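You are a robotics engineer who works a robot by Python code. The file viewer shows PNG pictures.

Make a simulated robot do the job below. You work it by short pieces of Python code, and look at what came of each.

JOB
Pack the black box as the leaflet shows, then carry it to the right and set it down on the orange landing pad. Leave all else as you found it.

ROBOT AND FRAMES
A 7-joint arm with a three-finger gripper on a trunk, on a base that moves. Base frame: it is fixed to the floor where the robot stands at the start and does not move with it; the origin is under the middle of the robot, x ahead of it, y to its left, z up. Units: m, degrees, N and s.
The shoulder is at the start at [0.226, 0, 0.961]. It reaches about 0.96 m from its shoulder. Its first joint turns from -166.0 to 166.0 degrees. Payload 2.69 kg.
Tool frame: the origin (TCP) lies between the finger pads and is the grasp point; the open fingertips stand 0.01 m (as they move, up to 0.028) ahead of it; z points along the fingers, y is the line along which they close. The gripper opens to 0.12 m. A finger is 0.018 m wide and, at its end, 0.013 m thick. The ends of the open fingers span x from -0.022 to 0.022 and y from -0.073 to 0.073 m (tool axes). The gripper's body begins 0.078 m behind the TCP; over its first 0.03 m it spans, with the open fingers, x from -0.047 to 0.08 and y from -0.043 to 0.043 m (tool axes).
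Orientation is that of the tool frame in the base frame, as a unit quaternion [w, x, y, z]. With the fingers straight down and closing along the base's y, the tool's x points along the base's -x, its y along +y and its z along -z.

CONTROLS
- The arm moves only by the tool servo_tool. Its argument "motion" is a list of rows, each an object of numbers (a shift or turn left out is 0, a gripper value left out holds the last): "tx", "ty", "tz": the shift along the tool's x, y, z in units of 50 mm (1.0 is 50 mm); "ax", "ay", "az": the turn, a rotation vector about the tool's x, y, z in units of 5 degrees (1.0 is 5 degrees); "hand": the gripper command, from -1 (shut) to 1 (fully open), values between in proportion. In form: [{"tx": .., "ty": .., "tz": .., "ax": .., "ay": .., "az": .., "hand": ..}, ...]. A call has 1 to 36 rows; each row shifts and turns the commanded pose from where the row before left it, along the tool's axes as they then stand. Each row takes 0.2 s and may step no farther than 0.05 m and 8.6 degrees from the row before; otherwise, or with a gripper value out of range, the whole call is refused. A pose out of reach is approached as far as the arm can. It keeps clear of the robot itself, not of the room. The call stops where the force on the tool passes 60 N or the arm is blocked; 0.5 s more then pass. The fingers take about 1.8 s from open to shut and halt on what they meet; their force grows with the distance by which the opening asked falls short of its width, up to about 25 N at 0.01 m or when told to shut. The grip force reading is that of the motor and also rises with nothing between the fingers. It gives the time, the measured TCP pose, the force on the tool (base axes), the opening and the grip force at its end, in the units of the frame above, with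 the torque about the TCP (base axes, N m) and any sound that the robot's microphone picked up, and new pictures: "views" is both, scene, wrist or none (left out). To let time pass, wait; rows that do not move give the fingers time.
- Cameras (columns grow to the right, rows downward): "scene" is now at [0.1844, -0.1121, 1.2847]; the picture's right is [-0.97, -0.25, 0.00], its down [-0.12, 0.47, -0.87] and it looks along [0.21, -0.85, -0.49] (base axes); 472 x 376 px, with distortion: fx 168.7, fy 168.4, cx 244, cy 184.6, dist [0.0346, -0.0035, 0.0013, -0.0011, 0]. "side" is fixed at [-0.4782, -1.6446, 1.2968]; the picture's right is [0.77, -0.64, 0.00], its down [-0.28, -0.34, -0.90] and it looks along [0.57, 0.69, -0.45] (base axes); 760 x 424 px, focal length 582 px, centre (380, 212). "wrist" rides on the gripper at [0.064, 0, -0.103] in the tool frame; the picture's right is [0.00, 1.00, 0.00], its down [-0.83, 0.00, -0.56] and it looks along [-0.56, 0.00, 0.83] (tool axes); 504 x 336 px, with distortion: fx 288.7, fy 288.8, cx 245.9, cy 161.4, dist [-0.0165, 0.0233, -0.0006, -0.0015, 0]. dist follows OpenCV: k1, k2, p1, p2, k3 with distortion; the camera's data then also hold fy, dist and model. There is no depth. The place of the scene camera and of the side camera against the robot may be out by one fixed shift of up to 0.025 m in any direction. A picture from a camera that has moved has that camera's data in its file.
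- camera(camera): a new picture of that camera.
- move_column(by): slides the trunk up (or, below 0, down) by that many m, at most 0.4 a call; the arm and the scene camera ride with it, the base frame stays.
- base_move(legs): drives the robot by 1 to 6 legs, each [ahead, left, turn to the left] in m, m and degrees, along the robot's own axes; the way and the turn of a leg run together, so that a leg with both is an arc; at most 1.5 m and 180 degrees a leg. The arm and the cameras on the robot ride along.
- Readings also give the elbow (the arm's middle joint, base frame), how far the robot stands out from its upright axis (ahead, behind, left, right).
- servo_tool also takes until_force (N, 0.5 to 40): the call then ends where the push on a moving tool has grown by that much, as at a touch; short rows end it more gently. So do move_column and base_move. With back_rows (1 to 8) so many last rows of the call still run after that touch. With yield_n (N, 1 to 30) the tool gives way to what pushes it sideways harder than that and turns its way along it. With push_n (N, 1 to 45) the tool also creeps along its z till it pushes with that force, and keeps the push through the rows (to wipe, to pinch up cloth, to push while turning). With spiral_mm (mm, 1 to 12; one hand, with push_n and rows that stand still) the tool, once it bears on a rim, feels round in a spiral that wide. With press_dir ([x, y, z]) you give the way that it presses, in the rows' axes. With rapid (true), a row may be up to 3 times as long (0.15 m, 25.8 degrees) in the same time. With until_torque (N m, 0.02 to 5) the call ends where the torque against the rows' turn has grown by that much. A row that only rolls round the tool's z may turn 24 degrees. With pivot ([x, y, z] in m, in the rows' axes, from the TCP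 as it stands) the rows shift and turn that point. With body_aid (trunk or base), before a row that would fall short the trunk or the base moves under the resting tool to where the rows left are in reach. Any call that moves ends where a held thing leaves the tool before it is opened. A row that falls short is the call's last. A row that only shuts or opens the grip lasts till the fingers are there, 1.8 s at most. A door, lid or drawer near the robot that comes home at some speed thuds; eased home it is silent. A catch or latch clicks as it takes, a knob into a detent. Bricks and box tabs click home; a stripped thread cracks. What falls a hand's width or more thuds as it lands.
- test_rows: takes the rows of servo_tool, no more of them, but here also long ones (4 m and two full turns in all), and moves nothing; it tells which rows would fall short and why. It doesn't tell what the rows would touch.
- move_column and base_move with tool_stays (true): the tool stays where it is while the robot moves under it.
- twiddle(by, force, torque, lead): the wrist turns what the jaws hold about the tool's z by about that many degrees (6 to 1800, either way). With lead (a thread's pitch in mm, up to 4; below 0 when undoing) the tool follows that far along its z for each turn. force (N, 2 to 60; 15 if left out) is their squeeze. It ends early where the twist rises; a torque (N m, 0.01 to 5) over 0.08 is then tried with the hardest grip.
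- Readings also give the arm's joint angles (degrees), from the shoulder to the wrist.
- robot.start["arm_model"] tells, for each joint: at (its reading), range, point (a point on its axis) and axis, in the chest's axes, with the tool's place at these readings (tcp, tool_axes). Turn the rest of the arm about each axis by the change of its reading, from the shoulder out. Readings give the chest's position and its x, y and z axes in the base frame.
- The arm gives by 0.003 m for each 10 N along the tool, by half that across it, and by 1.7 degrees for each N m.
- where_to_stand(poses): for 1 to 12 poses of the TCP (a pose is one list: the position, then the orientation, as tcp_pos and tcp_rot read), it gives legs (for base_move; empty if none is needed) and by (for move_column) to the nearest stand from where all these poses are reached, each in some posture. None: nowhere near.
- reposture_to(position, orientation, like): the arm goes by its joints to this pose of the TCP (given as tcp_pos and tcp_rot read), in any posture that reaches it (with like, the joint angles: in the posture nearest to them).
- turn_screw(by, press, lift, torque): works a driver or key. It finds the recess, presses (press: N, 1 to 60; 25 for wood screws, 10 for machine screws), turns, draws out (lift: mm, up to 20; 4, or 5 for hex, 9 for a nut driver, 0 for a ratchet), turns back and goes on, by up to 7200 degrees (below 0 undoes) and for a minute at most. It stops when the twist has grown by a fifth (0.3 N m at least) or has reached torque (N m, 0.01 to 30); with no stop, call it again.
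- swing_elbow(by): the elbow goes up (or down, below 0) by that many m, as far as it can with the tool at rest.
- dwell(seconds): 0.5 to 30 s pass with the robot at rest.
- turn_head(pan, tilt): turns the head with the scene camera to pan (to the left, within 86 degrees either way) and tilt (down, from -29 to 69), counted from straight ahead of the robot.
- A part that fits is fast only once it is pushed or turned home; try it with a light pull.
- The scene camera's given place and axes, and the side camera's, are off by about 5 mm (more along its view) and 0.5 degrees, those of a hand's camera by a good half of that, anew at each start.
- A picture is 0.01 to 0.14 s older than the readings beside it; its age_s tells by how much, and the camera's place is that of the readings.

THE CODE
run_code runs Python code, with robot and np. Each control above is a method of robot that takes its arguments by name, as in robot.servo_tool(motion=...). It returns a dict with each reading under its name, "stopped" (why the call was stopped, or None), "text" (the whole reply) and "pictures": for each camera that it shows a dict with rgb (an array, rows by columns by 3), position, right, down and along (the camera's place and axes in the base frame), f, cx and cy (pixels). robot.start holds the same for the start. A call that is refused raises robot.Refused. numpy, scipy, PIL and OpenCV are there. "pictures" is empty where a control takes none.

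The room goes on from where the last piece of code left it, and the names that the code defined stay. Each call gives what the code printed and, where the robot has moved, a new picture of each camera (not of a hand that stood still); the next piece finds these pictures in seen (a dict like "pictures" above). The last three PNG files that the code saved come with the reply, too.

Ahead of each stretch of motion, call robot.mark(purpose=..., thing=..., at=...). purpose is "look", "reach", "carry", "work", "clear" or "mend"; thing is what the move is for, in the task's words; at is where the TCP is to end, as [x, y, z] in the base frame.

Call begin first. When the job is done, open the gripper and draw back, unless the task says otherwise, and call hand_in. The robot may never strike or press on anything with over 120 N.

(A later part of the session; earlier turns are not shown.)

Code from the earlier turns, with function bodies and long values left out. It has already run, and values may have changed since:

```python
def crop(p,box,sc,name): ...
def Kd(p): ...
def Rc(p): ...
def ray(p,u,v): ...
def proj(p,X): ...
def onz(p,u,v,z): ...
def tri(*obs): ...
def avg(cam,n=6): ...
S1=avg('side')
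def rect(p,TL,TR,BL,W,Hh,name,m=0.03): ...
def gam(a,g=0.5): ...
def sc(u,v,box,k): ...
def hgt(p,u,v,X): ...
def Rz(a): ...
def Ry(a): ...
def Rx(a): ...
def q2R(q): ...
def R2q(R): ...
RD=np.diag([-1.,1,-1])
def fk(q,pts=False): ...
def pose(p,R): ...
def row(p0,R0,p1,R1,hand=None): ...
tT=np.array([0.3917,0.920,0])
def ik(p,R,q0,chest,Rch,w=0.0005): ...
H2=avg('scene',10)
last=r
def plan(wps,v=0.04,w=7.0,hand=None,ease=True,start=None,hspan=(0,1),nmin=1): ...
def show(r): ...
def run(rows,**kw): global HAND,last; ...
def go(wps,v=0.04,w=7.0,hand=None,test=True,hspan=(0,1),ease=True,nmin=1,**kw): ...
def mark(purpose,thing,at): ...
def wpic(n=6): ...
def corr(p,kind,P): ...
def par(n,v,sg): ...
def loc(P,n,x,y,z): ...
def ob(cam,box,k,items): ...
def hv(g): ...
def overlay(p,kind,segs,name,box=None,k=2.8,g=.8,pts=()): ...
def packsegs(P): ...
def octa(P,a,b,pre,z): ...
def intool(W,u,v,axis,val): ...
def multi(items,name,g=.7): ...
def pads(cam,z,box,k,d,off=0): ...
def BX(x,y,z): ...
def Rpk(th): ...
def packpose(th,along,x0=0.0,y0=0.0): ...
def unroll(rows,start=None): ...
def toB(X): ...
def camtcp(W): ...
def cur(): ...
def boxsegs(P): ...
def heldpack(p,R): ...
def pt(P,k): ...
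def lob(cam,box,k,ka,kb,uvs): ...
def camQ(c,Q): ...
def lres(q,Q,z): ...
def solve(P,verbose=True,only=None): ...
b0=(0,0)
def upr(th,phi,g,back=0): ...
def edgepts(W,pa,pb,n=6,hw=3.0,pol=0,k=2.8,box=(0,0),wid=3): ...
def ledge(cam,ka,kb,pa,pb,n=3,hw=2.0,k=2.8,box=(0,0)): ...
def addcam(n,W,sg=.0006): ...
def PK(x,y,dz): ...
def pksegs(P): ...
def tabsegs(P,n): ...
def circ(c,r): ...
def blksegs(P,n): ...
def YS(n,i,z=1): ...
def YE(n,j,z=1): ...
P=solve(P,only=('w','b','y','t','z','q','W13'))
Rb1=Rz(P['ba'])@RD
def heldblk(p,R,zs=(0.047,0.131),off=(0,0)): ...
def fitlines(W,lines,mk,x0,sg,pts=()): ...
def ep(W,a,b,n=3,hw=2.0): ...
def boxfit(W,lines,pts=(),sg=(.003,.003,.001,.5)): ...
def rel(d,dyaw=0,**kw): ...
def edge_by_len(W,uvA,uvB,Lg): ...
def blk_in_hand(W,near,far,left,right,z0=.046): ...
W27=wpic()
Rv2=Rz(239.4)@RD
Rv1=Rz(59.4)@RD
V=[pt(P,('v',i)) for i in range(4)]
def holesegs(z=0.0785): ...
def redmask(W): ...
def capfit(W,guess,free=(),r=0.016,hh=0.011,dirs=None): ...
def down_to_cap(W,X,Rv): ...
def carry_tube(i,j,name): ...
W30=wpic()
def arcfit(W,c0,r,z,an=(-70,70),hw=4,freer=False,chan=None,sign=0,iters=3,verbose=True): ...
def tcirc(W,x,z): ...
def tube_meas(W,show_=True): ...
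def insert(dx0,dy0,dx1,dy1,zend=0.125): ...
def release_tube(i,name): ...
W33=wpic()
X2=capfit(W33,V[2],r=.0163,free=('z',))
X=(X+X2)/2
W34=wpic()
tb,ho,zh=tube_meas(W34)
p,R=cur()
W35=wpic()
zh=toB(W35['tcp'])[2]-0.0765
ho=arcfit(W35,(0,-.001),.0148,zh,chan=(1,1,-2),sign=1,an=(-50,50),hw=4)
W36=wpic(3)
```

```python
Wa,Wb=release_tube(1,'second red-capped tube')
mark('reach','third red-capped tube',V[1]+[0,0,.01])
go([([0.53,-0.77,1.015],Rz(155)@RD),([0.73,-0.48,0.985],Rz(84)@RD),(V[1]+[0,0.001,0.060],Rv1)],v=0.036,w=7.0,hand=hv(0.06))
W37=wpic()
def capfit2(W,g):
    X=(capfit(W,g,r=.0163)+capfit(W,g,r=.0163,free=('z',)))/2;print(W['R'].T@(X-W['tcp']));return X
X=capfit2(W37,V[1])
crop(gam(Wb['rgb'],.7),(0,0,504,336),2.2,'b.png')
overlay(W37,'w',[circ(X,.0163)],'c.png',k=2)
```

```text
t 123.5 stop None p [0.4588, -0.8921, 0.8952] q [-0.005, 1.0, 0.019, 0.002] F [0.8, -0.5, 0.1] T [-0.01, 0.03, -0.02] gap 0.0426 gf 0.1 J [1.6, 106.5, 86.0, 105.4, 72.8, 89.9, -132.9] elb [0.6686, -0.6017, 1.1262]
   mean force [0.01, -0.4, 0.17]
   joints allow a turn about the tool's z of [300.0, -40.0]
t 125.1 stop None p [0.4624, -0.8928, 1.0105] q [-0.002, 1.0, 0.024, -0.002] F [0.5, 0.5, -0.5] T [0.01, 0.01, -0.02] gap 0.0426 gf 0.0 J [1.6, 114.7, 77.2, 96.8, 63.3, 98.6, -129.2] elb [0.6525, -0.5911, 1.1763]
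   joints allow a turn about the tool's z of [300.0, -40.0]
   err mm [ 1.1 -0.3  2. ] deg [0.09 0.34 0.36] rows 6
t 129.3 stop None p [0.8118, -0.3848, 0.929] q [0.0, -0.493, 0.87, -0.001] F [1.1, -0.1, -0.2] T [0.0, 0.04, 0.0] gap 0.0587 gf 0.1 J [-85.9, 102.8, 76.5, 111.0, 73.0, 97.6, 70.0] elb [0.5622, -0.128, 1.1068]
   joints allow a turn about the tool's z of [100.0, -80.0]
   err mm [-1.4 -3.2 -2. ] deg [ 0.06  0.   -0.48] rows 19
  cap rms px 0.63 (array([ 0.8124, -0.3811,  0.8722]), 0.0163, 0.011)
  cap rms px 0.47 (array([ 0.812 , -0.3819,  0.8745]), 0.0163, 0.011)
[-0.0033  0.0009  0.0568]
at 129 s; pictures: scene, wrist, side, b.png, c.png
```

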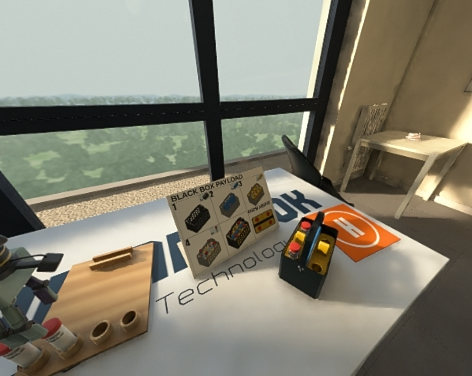

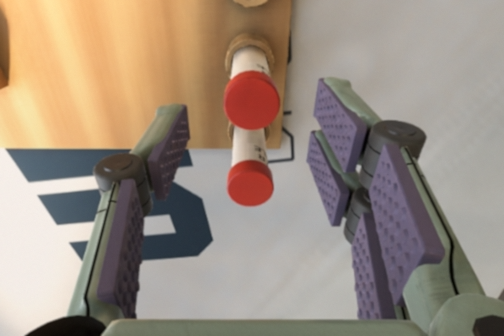

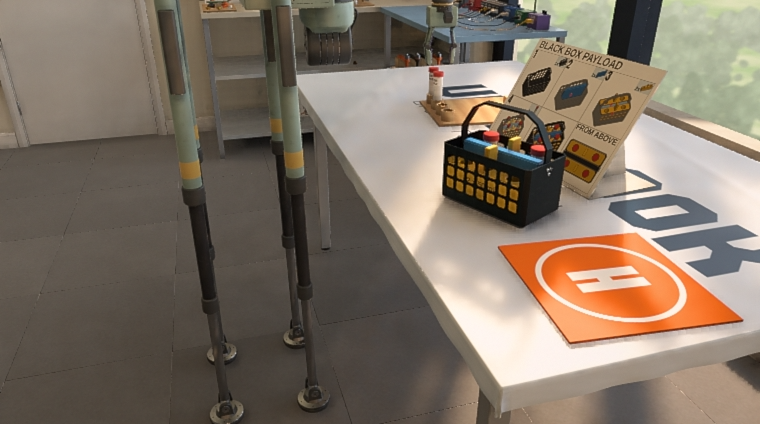

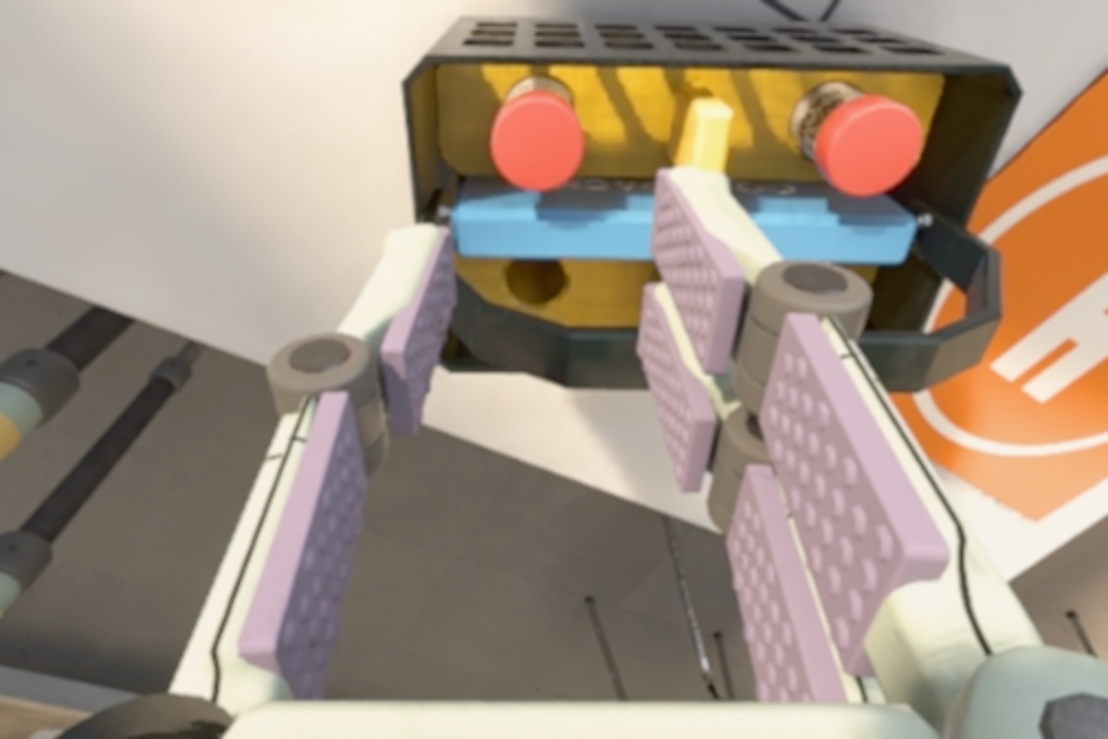

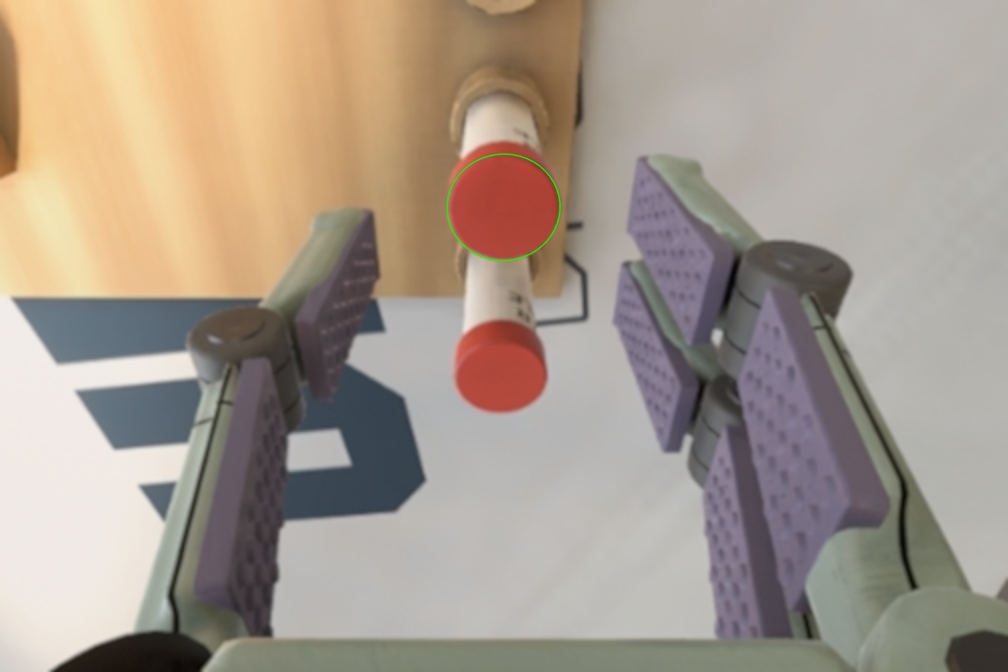

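```python
def carry_tube(i,j,name):
    p,R=cur();Rb=Rb1;hx,hy=-0.0378,0.002
    mark('carry',name,BX(hx,hy+j*.06,0.133))
    mid=[([0.58,-0.56,1.02],Rz(35)@RD),([0.372,-0.76,1.03],Rz(10)@RD)]
    wps=[(p+[0,0,0.045],R),(p+[-0.006,-0.008,0.085],R)]+mid+[(BX(hx-0.004,hy+j*.06+0.012,0.266),Rb),(BX(hx,hy+j*.06,0.24),Rb)]
    go(wps,v=0.034)
down_to_cap(W37,X,Rv1)
assert 0.030<last['finger_gap']<0.035
carry_tube(-1,-1,'third red-capped tube')
W38=wpic();tb,ho,zh=tube_meas(W38)
arcfit(W38,(0,.12),.0148,zh,chan=(1,1,-2),sign=1,an=(-120,40))
crop(gam(W38['rgb'],.7),(0,0,504,336),2.4,'b.png');print(toB(W38['tcp']))
```

```text
t 130.5 stop None p [0.8121, -0.3808, 0.8833] q [0.0, -0.499, 0.867, 0.0] F [0.0, -0.7, -0.7] T [0.01, -0.01, 0.0] gap 0.0461 gf 0.0 J [-86.5, 99.6, 81.1, 113.2, 77.7, 94.2, 69.0] elb [0.5596, -0.125, 1.0867]
   joints allow a turn about the tool's z of [100.0, -140.0]
   err mm [1.2 1.  0.6] deg [ 0.05 -0.04  0.4 ] rows 4
t 131.3 stop None p [0.812, -0.3808, 0.8835] q [0.0, -0.499, 0.867, -0.001] F [-0.3, 0.0, 0.0] T [0.01, 0.02, 0.01] gap 0.0325 gf 15.0 J [-86.5, 99.6, 81.1, 113.2, 77.7, 94.2, 69.0] elb [0.5596, -0.125, 1.0867]
   mean force [-0.01, -0.07, -0.12]
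   joints allow a turn about the tool's z of [100.0, -140.0]
t 137.7 stop None p [0.388, -1.0124, 1.0026] q [0.001, -0.018, 1.0, -0.003] F [-1.4, 0.1, -1.4] T [0.0, 0.03, -0.02] gap 0.0325 gf 15.5 J [26.9, 111.1, 84.2, 71.3, 71.8, 101.6, 53.5] elb [0.5615, -0.7036, 1.1489]
   joints allow a turn about the tool's z of [120.0, -230.0]
   err mm [-2.7  1.2  1.7] deg [-0.28 -0.21 -0.24] rows 29
  arc [ 1.44 -0.19 14.  ] rms mm 0.12
  arc [-1.7   0.15 14.8 ] rms mm 0.62
  shift tool mm [-3.14  0.34] zh 0.1652263824012709
  arc [ -0.74 120.01  14.8 ] rms mm 0.6
[-0.0404 -0.0567  0.2417]
at 138 s; pictures: scene, wrist, side, a.png, b.png
```

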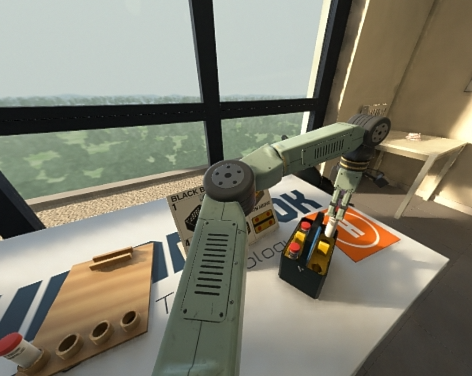

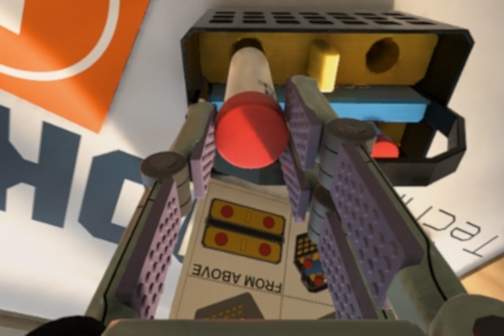

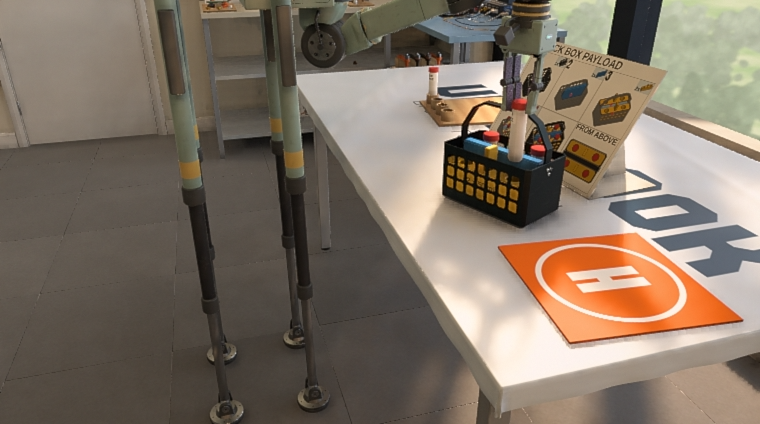

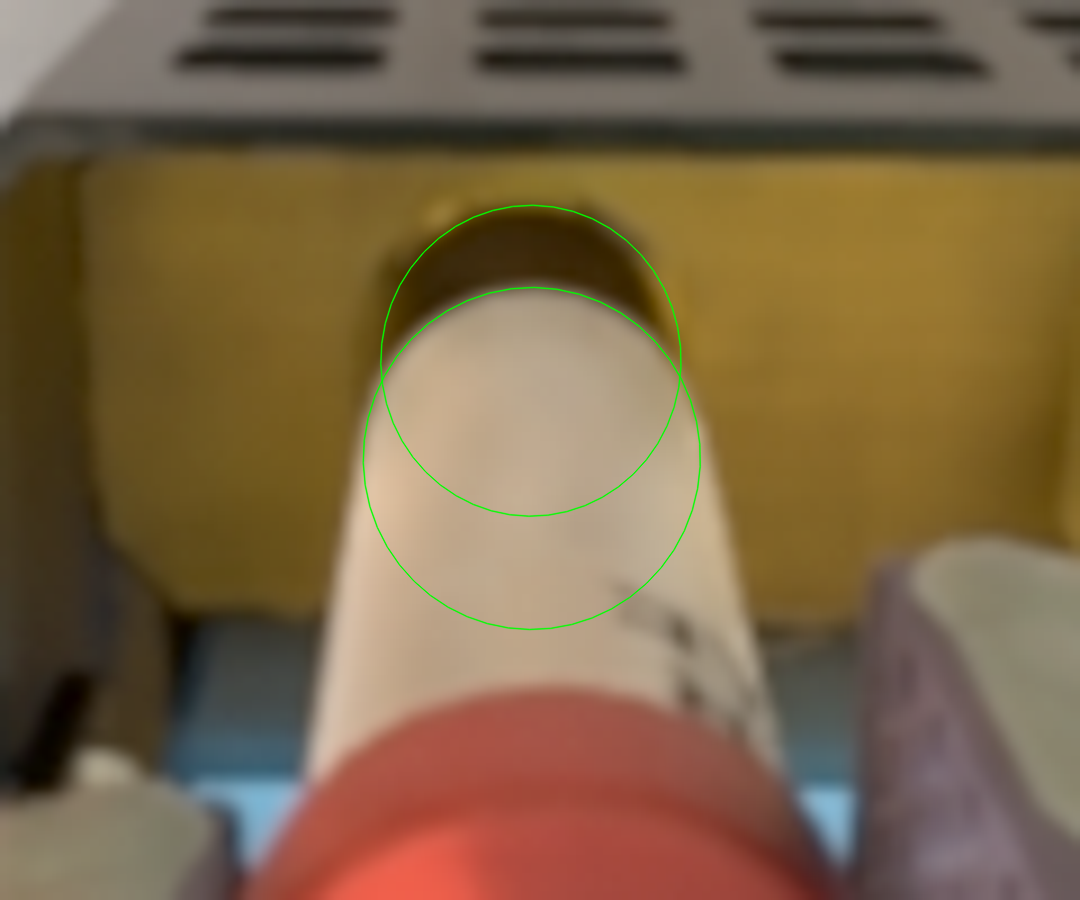

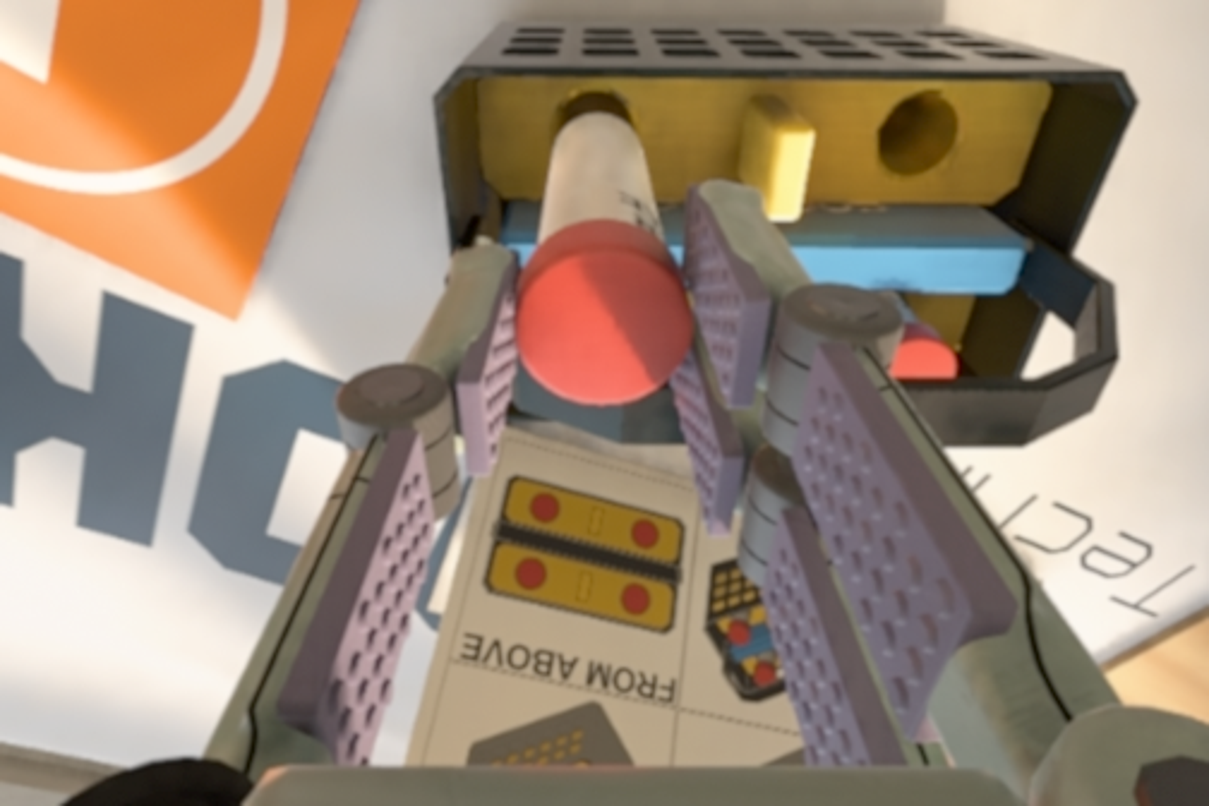

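```python
p,R=cur()
go([(p+R@[-0.0028,-0.0005,0.032],R)],v=0.011)
W39=wpic();zh=toB(W39['tcp'])[2]-0.0765
ho=arcfit(W39,(0,-.001),.0148,zh,chan=(1,1,-2),sign=1,an=(-50,50),hw=4)
arcfit(W39,(0,.12),.0148,zh,chan=(1,1,-2),sign=1,an=(-120,40))
overlay(W39,'w',[tcirc(W39,tb,.119),tcirc(W39,ho,zh)],'a.png',box=(190,15,310,115),k=8,g=.7);print(zh,ho-tb)
```

```text
t 138.8 stop None p [0.3914, -1.013, 0.9699] q [0.001, -0.018, 1.0, -0.003] F [-0.1, -0.5, -0.4] T [0.04, -0.02, -0.01] gap 0.0325 gf 15.7 J [25.6, 108.7, 85.5, 74.2, 73.3, 98.9, 52.8] elb [0.5705, -0.704, 1.1381]
   joints allow a turn about the tool's z of [120.0, -230.0]
   err mm [ 2.2 -0.5  0.7] deg [-0.15  0.12 -0.13] rows 4
  arc [ 2.83 -1.17 14.8 ] rms mm 0.3
  arc [  2.27 120.27  14.8 ] rms mm 0.4
0.1338914785793967 [ 0.0014 -0.001   0.0008]
at 139 s; pictures: scene, wrist, side, a.png
```

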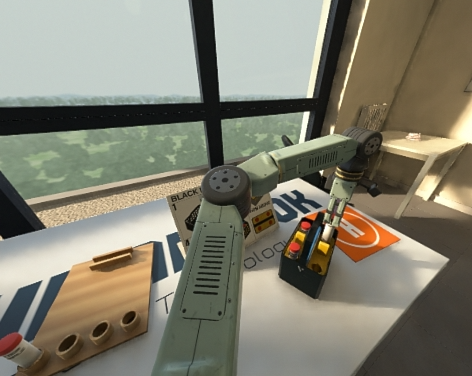

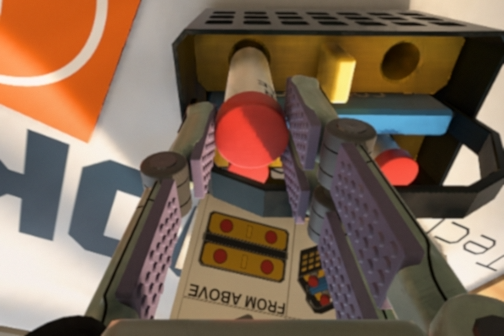

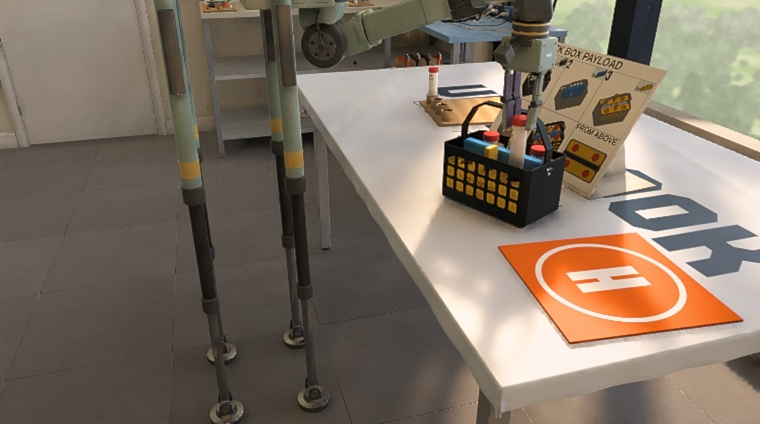

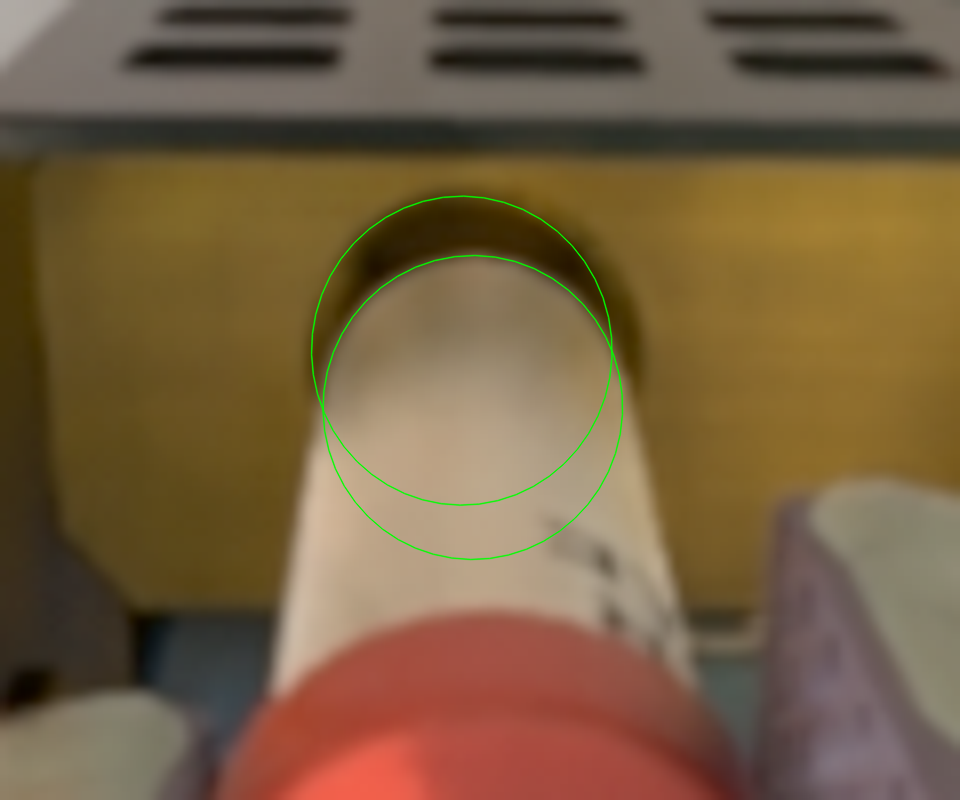

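```python
insert(0.0005,0,0.0003,0,zend=0.127)
W40=wpic(3)
crop(gam(W40['rgb'],.7),(0,0,504,336),2.2,'a.png')
```

```text
t 143.6 stop stopped in row 21: the force on the tool changed by as much as was asked; the commanded pose now lies on the row's line, as far along as the tool got p [0.393, -1.0134, 0.891] q [0.001, -0.018, 1.0, -0.003] F [0.8, -0.1, -0.2] T [0.04, 0.02, 0.01] gap 0.0325 gf 14.9 J [24.1, 103.2, 89.5, 79.8, 77.4, 92.6, 50.4] elb [0.5804, -0.7043, 1.1009]
   joints allow a turn about the tool's z of [120.0, -230.0]
   stopped in row 21 the force on the tool changed by as much as was asked; the commanded pose now lies on the row's line, as far along as the tool got
[-0.0356 -0.0576  0.1339]
at 144 s; pictures: scene, wrist, side, a.png
```

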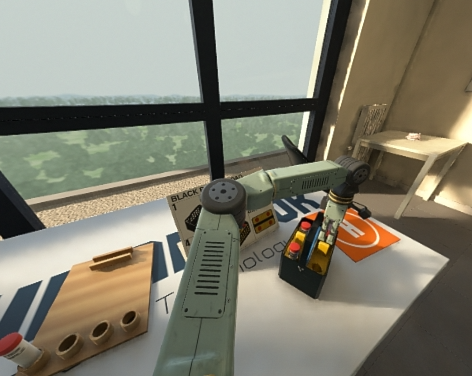

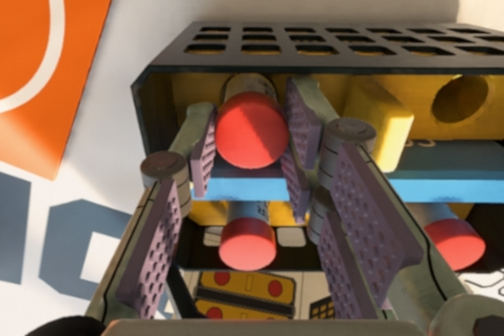

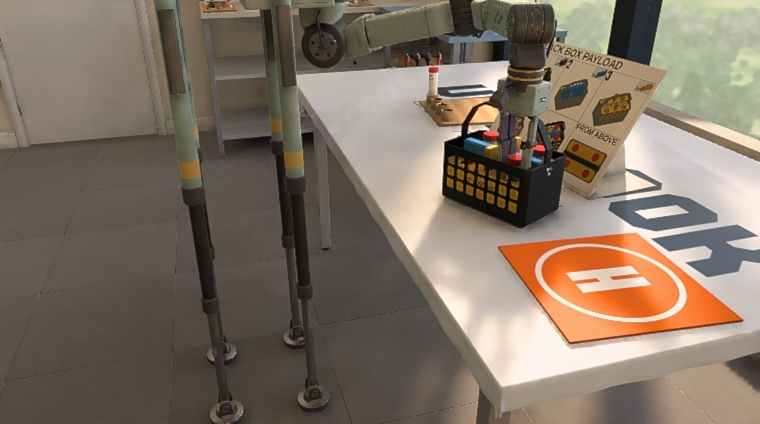

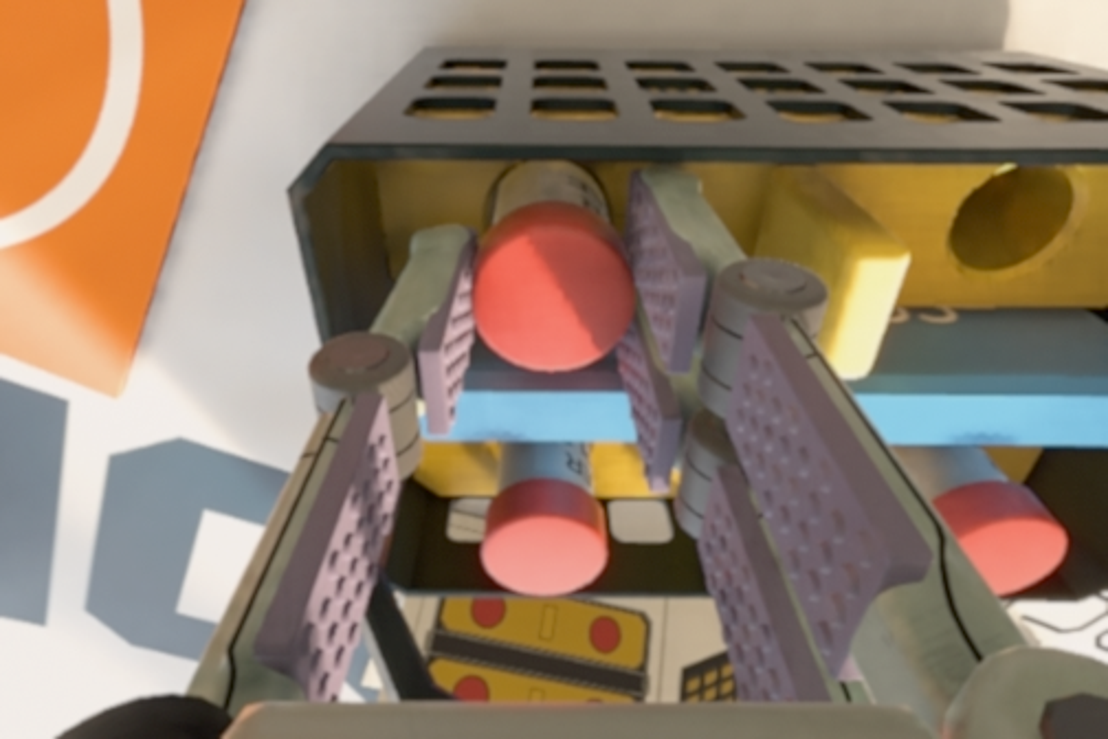

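```python
Wa,Wb=release_tube(-1,'third red-capped tube')
mark('reach','fourth red-capped tube',V[0]+[0,0,.01])
go([([0.43,-0.86,1.025],Rz(10)@RD),([0.73,-0.47,0.99],Rz(48)@RD),(V[0]+[0,0.002,0.060],Rv1)],v=0.034,w=7.0,hand=hv(0.06))
W41=wpic()
X=capfit2(W41,V[0])
crop(gam(Wb['rgb'],.7),(0,0,504,336),2.2,'b.png')
overlay(W41,'w',[circ(X,.0163)],'c.png',k=2)
```

```text
t 144.1 stop None p [0.393, -1.0134, 0.8909] q [0.001, -0.018, 1.0, -0.003] F [0.0, 0.3, 0.4] T [0.02, 0.01, 0.01] gap 0.0419 gf 0.1 J [24.1, 103.2, 89.5, 79.8, 77.4, 92.6, 50.4] elb [0.5804, -0.7043, 1.1009]
   mean force [0.17, -0.17, -0.17]
   joints allow a turn about the tool's z of [120.0, -230.0]
t 145.7 stop None p [0.3886, -1.012, 1.0064] q [-0.002, -0.023, 1.0, 0.0] F [0.1, -0.4, 0.6] T [0.0, -0.02, -0.03] gap 0.0419 gf 0.1 J [27.1, 111.3, 84.0, 70.4, 71.4, 102.1, 53.4] elb [0.5566, -0.7038, 1.1562]
   joints allow a turn about the tool's z of [120.0, -230.0]
   err mm [-0.9  0.5 -1.2] deg [-0.01  0.28  0.18] rows 6
t 151.4 stop None p [0.8455, -0.3295, 0.9344] q [0.002, -0.495, 0.869, -0.001] F [-0.3, -0.8, -0.1] T [0.02, 0.02, 0.01] gap 0.0605 gf 0.0 J [-87.1, 101.6, 77.0, 102.5, 75.9, 99.7, 79.5] elb [0.5558, -0.1225, 1.0998]
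   joints allow a turn about the tool's z of [90.0, -110.0]
   err mm [ 0.8 -0.3  3.3] deg [ 0.05 -0.21 -0.2 ] rows 26
  cap rms px 0.32 (array([ 0.8442, -0.3266,  0.8722]), 0.0163, 0.011)
  cap rms px 0.31 (array([ 0.8442, -0.3264,  0.8716]), 0.0163, 0.011)
[-0.0011  0.0021  0.0636]
at 151 s; pictures: scene, wrist, side, b.png, c.png
```

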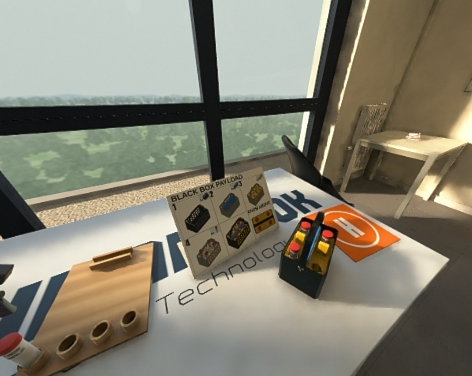

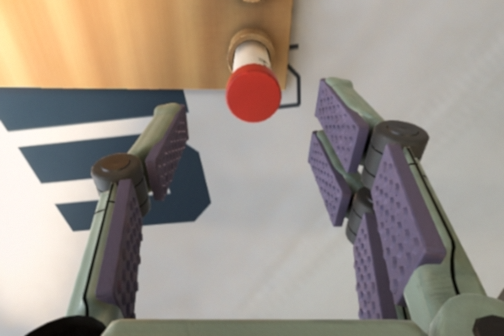

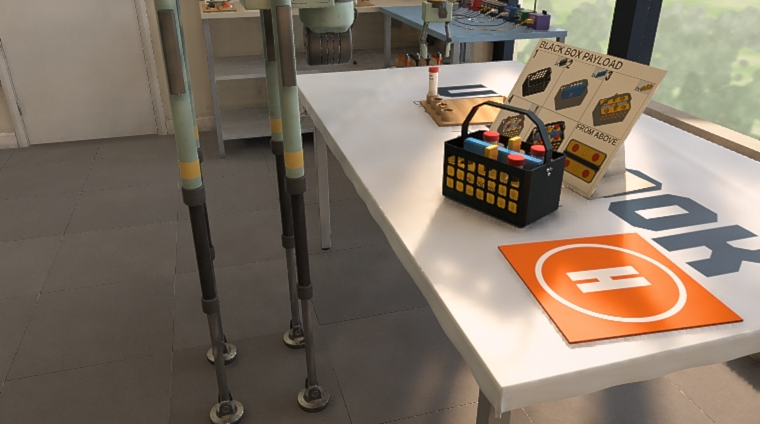

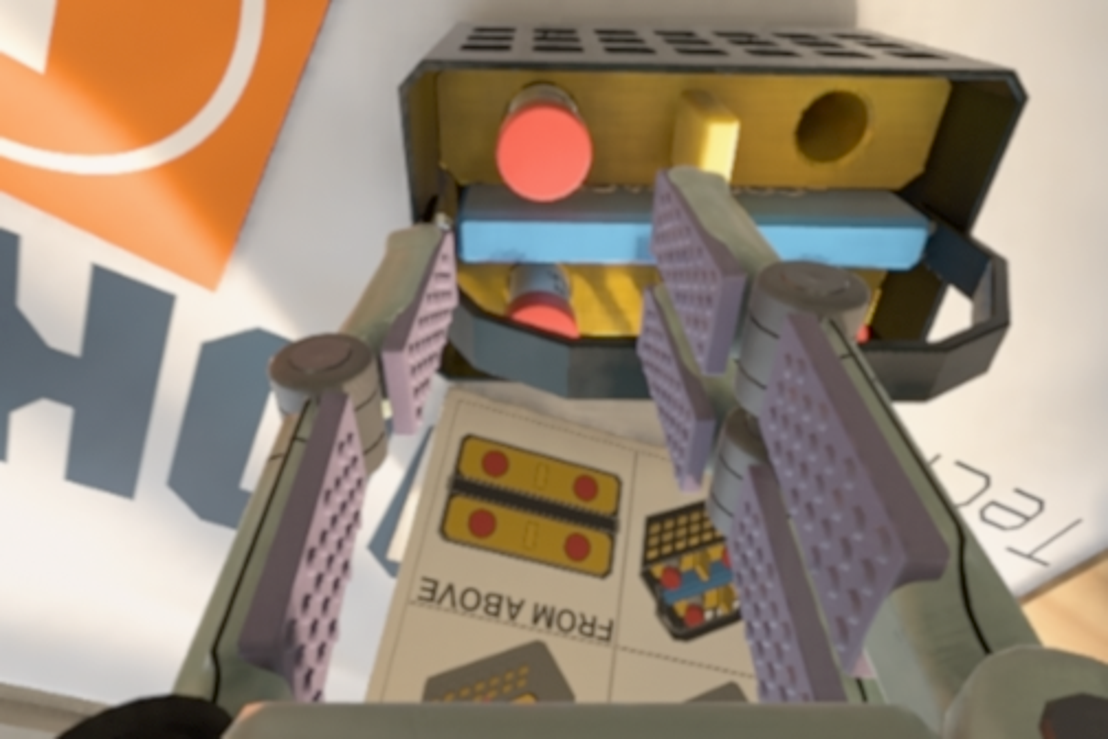

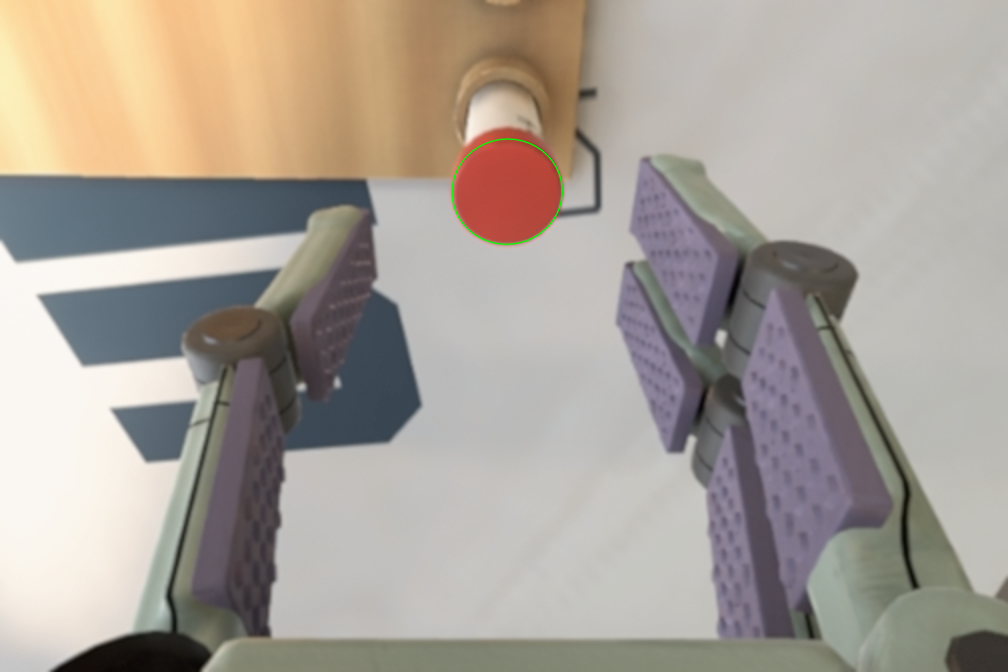

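```python
down_to_cap(W41,X,Rv1)
assert 0.030<last['finger_gap']<0.035
carry_tube(-1,1,'fourth red-capped tube')
W42=wpic();tb,ho,zh=tube_meas(W42)
crop(gam(W42['rgb'],.7),(0,0,504,336),2.4,'b.png');print(toB(W42['tcp']))
```

```text
t 152.7 stop None p [0.8435, -0.3282, 0.8808] q [0.001, -0.496, 0.868, -0.001] F [1.1, 0.8, -0.7] T [0.0, 0.04, 0.01] gap 0.0459 gf 0.1 J [-88.0, 97.8, 81.6, 105.3, 80.4, 95.9, 78.9] elb [0.556, -0.1162, 1.0727]
   joints allow a turn about the tool's z of [90.0, -190.0]
   err mm [ 3.  -1.5 -0.9] deg [ 0.18 -0.14  0.11] rows 5
t 153.5 stop None p [0.8436, -0.3283, 0.8807] q [0.001, -0.496, 0.868, -0.001] F [-0.6, -0.1, 0.5] T [0.0, 0.0, 0.01] gap 0.0322 gf 15.9 J [-87.9, 97.8, 81.7, 105.2, 80.4, 95.9, 78.9] elb [0.556, -0.1162, 1.0727]
   mean force [0.23, -0.02, -0.16]
   joints allow a turn about the tool's z of [90.0, -190.0]
t 159.5 stop None p [0.3821, -0.8931, 1.0033] q [0.0, -0.022, 1.0, -0.002] F [0.8, 0.4, 0.0] T [-0.04, 0.03, 0.01] gap 0.0322 gf 14.9 J [10.9, 110.3, 73.9, 100.2, 67.0, 101.0, 37.9] elb [0.6289, -0.6421, 1.1543]
   joints allow a turn about the tool's z of [130.0, -210.0]
   err mm [-3.2  0.8  2.5] deg [-0.28 -0.06  0.04] rows 28
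  arc [ 1.11  0.43 14.  ] rms mm 0.15
  arc [-4.11 -0.96 14.8 ] rms mm 0.18
  shift tool mm [-5.22 -1.39] zh 0.16595618982052013
[-0.041   0.063   0.2425]
at 160 s; pictures: scene, wrist, side, a.png, b.png
```

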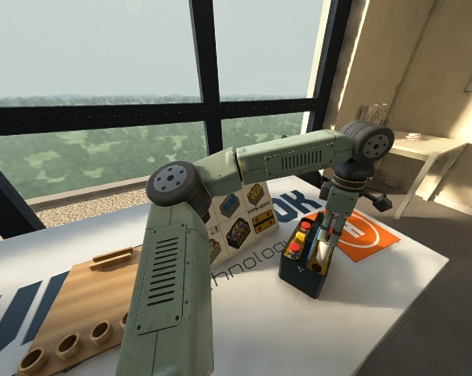

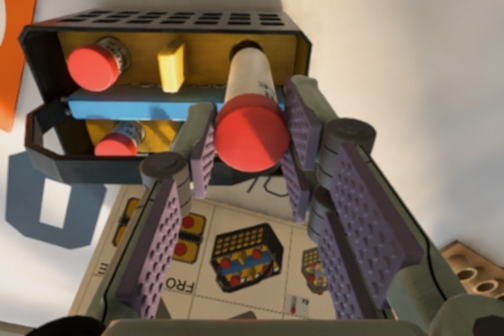

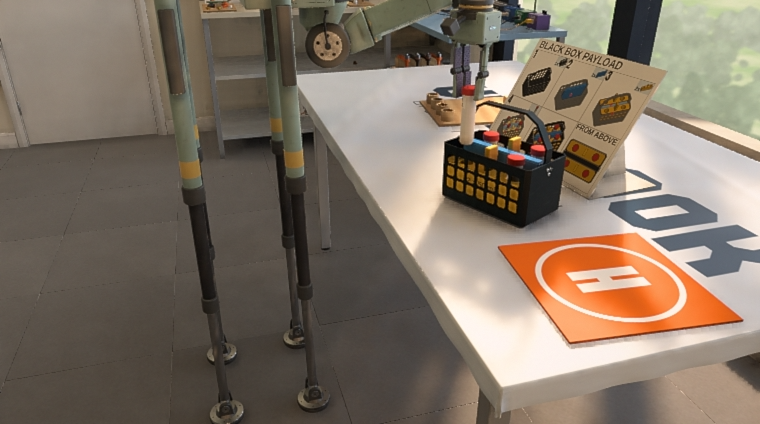

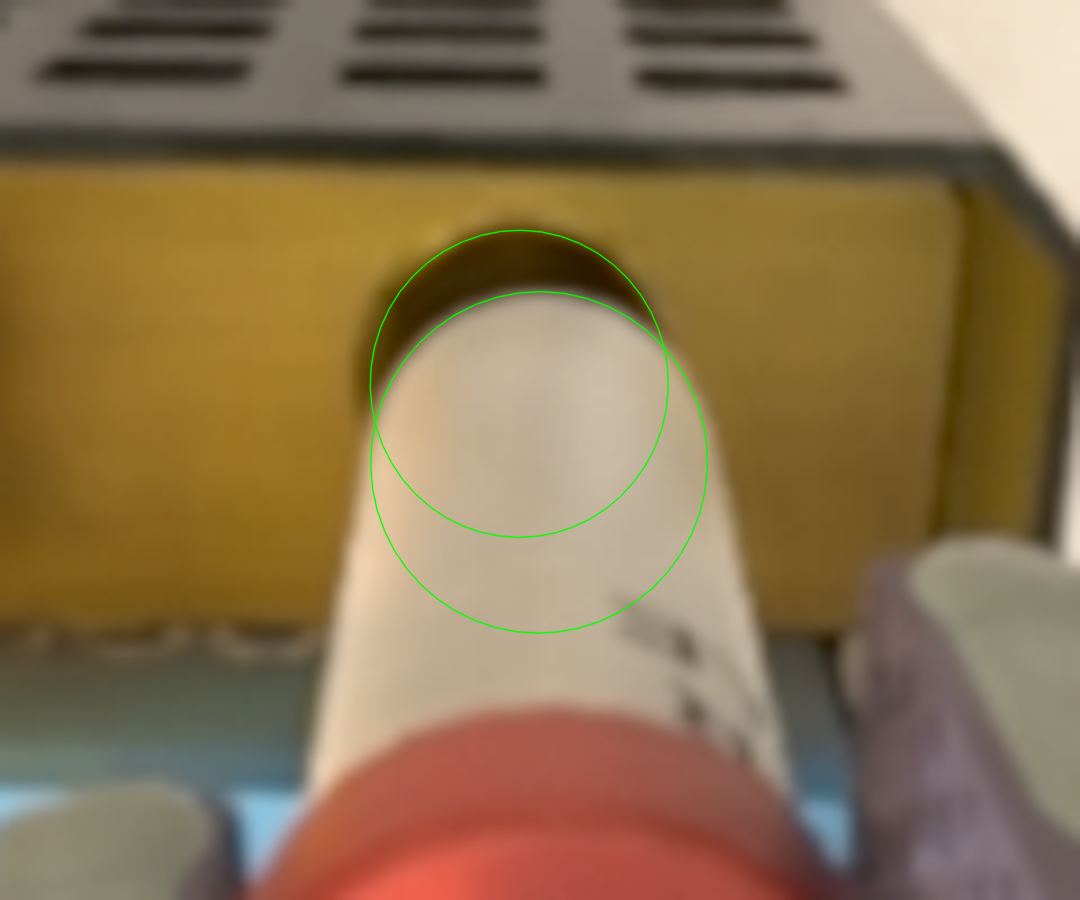

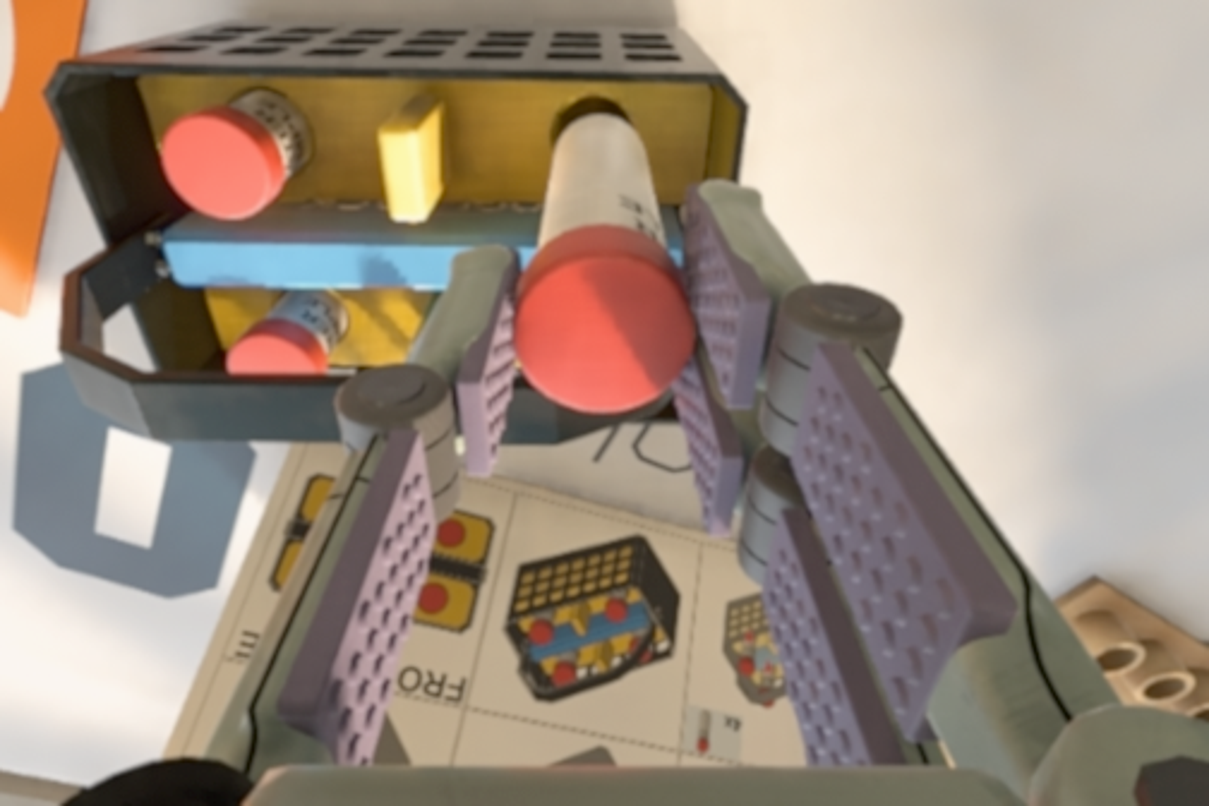

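```python
p,R=cur()
go([(p+R@[-0.0047,-0.0012,0.033],R)],v=0.011)
W43=wpic();zh=toB(W43['tcp'])[2]-0.0765
ho=arcfit(W43,(0,0),.0148,zh,chan=(1,1,-2),sign=1,an=(-60,60),hw=4)
overlay(W43,'w',[tcirc(W43,tb,.119),tcirc(W43,ho,zh)],'a.png',box=(190,15,310,115),k=8,g=.7);print(zh,ho-tb)
```

```text
t 160.9 stop None p [0.3867, -0.8936, 0.9699] q [0.0, -0.023, 1.0, -0.003] F [-0.6, -1.3, -0.5] T [0.01, 0.03, -0.01] gap 0.0322 gf 15.4 J [9.9, 107.9, 76.4, 102.9, 69.6, 98.3, 37.7] elb [0.6367, -0.6389, 1.14]
   joints allow a turn about the tool's z of [130.0, -210.0]
   err mm [ 0.9 -0.2  0.6] deg [-0.09  0.1   0.06] rows 5
  arc [ 1.75 -0.6  14.8 ] rms mm 0.36
0.13354415192385177 [ 0.0006 -0.001   0.0008]
at 161 s; pictures: scene, wrist, side, a.png
```

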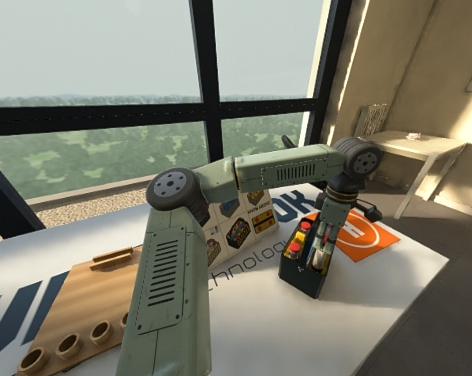

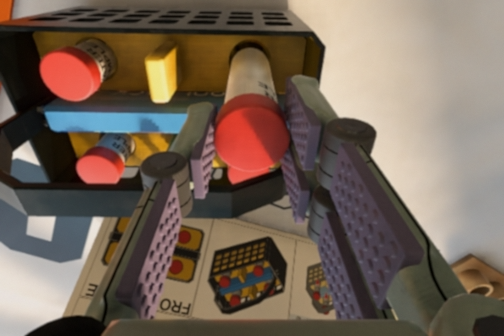

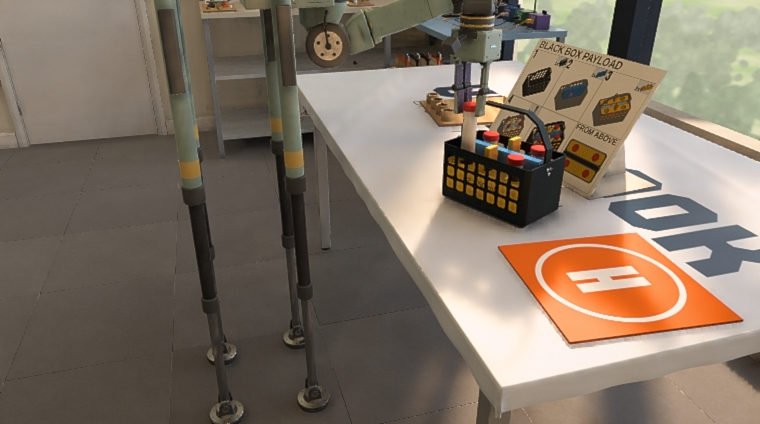

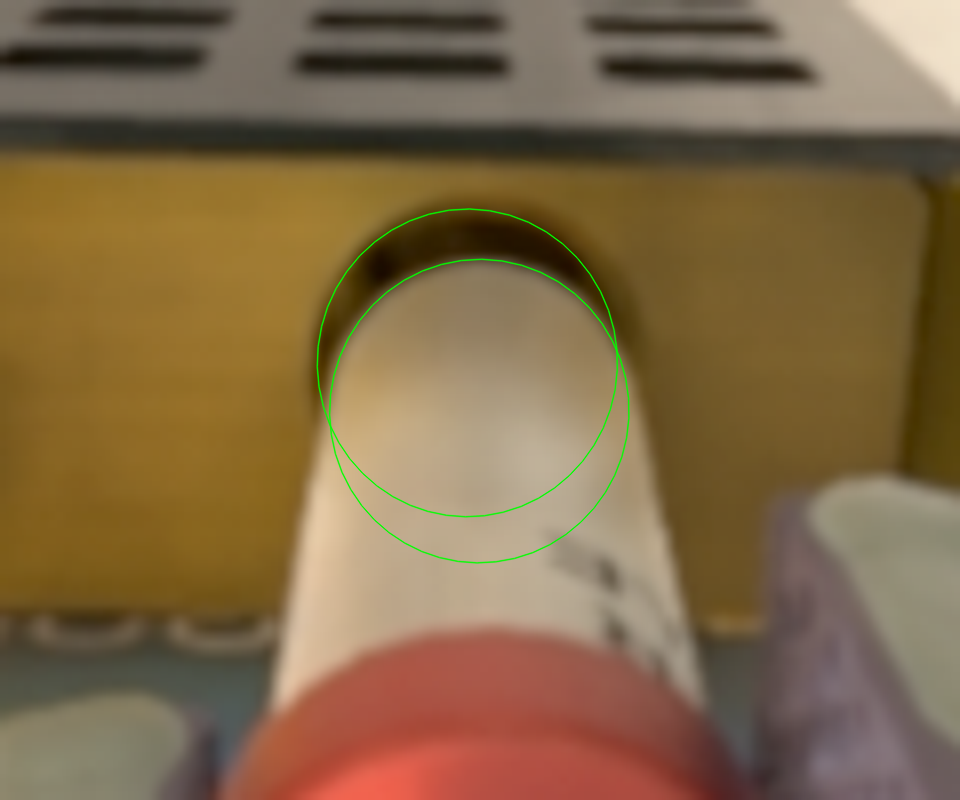

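```python
insert(0.0002,-0.0004,0.0002,0,zend=0.126)
W44=wpic(3)
crop(gam(W44['rgb'],.7),(0,0,504,336),2.2,'a.png')
Sc=corr(S1,'s',P);Hc=corr(H2,'h',P)
pc=np.array([onz(Sc,*q,0.760) for q in[(498,246),(637,233),(743,320),(570,343)]]);print(pc,pc.mean(0))
print('head',[onz(Hc,*sc(*q,(270,170),8),0.76) for q in[(685,740),(585,272),(1040,555)]])
print('wrist H centre',onz(corr(W27,'w',P),*sc(1285,400,b0,2.8),0.76),onz(corr(W30,'w',P),*sc(1182,402,b0,2.8),0.76))
print(last['chest position'],last['robot x, y, heading'])
ch=np.array(last['chest position']);Rch=np.array(last['chest axes']).T
for X_ in([0.4256,-0.953,0.96],[0.4256,-0.953,1.01],[0.33,-1.26,1.01],[0.33,-1.26,0.96]):
    print(X_,ik(X_,Rz(90)@RD,[30,105,85,50,80,95,-40],ch,Rch), ik(X_,Rz(90)@RD,[30,105,85,50,80,95,-40],ch-tT*0.32,Rch))
```

```text
t 166.0 stop stopped in row 22: the force on the tool changed by as much as was asked; the commanded pose now lies on the row's line, as far along as the tool got p [0.3861, -0.8945, 0.8902] q [0.0, -0.022, 1.0, -0.004] F [-0.5, -0.6, -0.1] T [-0.04, 0.0, -0.02] gap 0.0322 gf 16.0 J [9.5, 102.6, 83.4, 107.9, 76.4, 92.0, 35.8] elb [0.6456, -0.6402, 1.1021]
   joints allow a turn about the tool's z of [130.0, -210.0]
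   stopped in row 22 the force on the tool changed by as much as was asked; the commanded pose now lies on the row's line, as far along as the tool got
[-0.0376  0.061   0.1297]
[[ 0.2769 -1.0782  0.76  ]
 [ 0.5147 -1.2141  0.76  ]
 [ 0.3815 -1.4509  0.76  ]
 [ 0.1423 -1.3182  0.76  ]] [ 0.3289 -1.2654  0.76  ]
head [array([ 0.2815, -1.0682,  0.76  ]), array([ 0.389, -1.442,  0.76 ]), array([ 0.1505, -1.3085,  0.76  ])]
wrist H centre [ 0.3437 -1.2571  0.76  ] [ 0.3464 -1.2572  0.76  ]
[0.2782, -0.3843, 1.0197] [0.1668, -0.3329, -23.3]
[0.4256, -0.953, 0.96] (array([ 13.8, 105.8,  79.8,  89.6,  74. ,  99.9, -39.5]), 0.0, array([ 0.624, -0.659,  1.124])) (array([-34.4,  90.6,  56.7, 134.3,  64.9, 112.7, -38.4]), 0.0, array([ 0.603, -0.677,  1.043]))
[0.4256, -0.953, 1.01] (array([ 15.1, 109.3,  76.7,  85.1,  71.3, 104.2, -38.1]), 0.0, array([ 0.613, -0.66 ,  1.146])) (array([-33. ,  95.6,  51.1, 129.2,  58.8, 115. , -38.5]), 0.0, array([ 0.6  , -0.685,  1.077]))
[0.33, -1.26, 1.01] (array([ 63.7, 105.7,  90.5,  11.2,  88.4,  85.1,  -8.4]), 0.4675, array([ 0.353, -0.772,  1.117])) (array([ 14.5, 108.9,  77.4,  81. ,  72.6, 104.7, -33.2]), 0.0, array([ 0.491, -0.952,  1.144]))
[0.33, -1.26, 0.96] (array([ 63.8, 102.3,  91. ,  11.2,  88.5,  83.3,  -8.4]), 0.4286, array([ 0.353, -0.777,  1.096])) (array([ 13.1, 105.5,  80.4,  85.7,  75. , 100.4, -34.7]), 0.0, array([ 0.502, -0.951,  1.122]))
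at 166 s; pictures: scene, wrist, side, a.png
```

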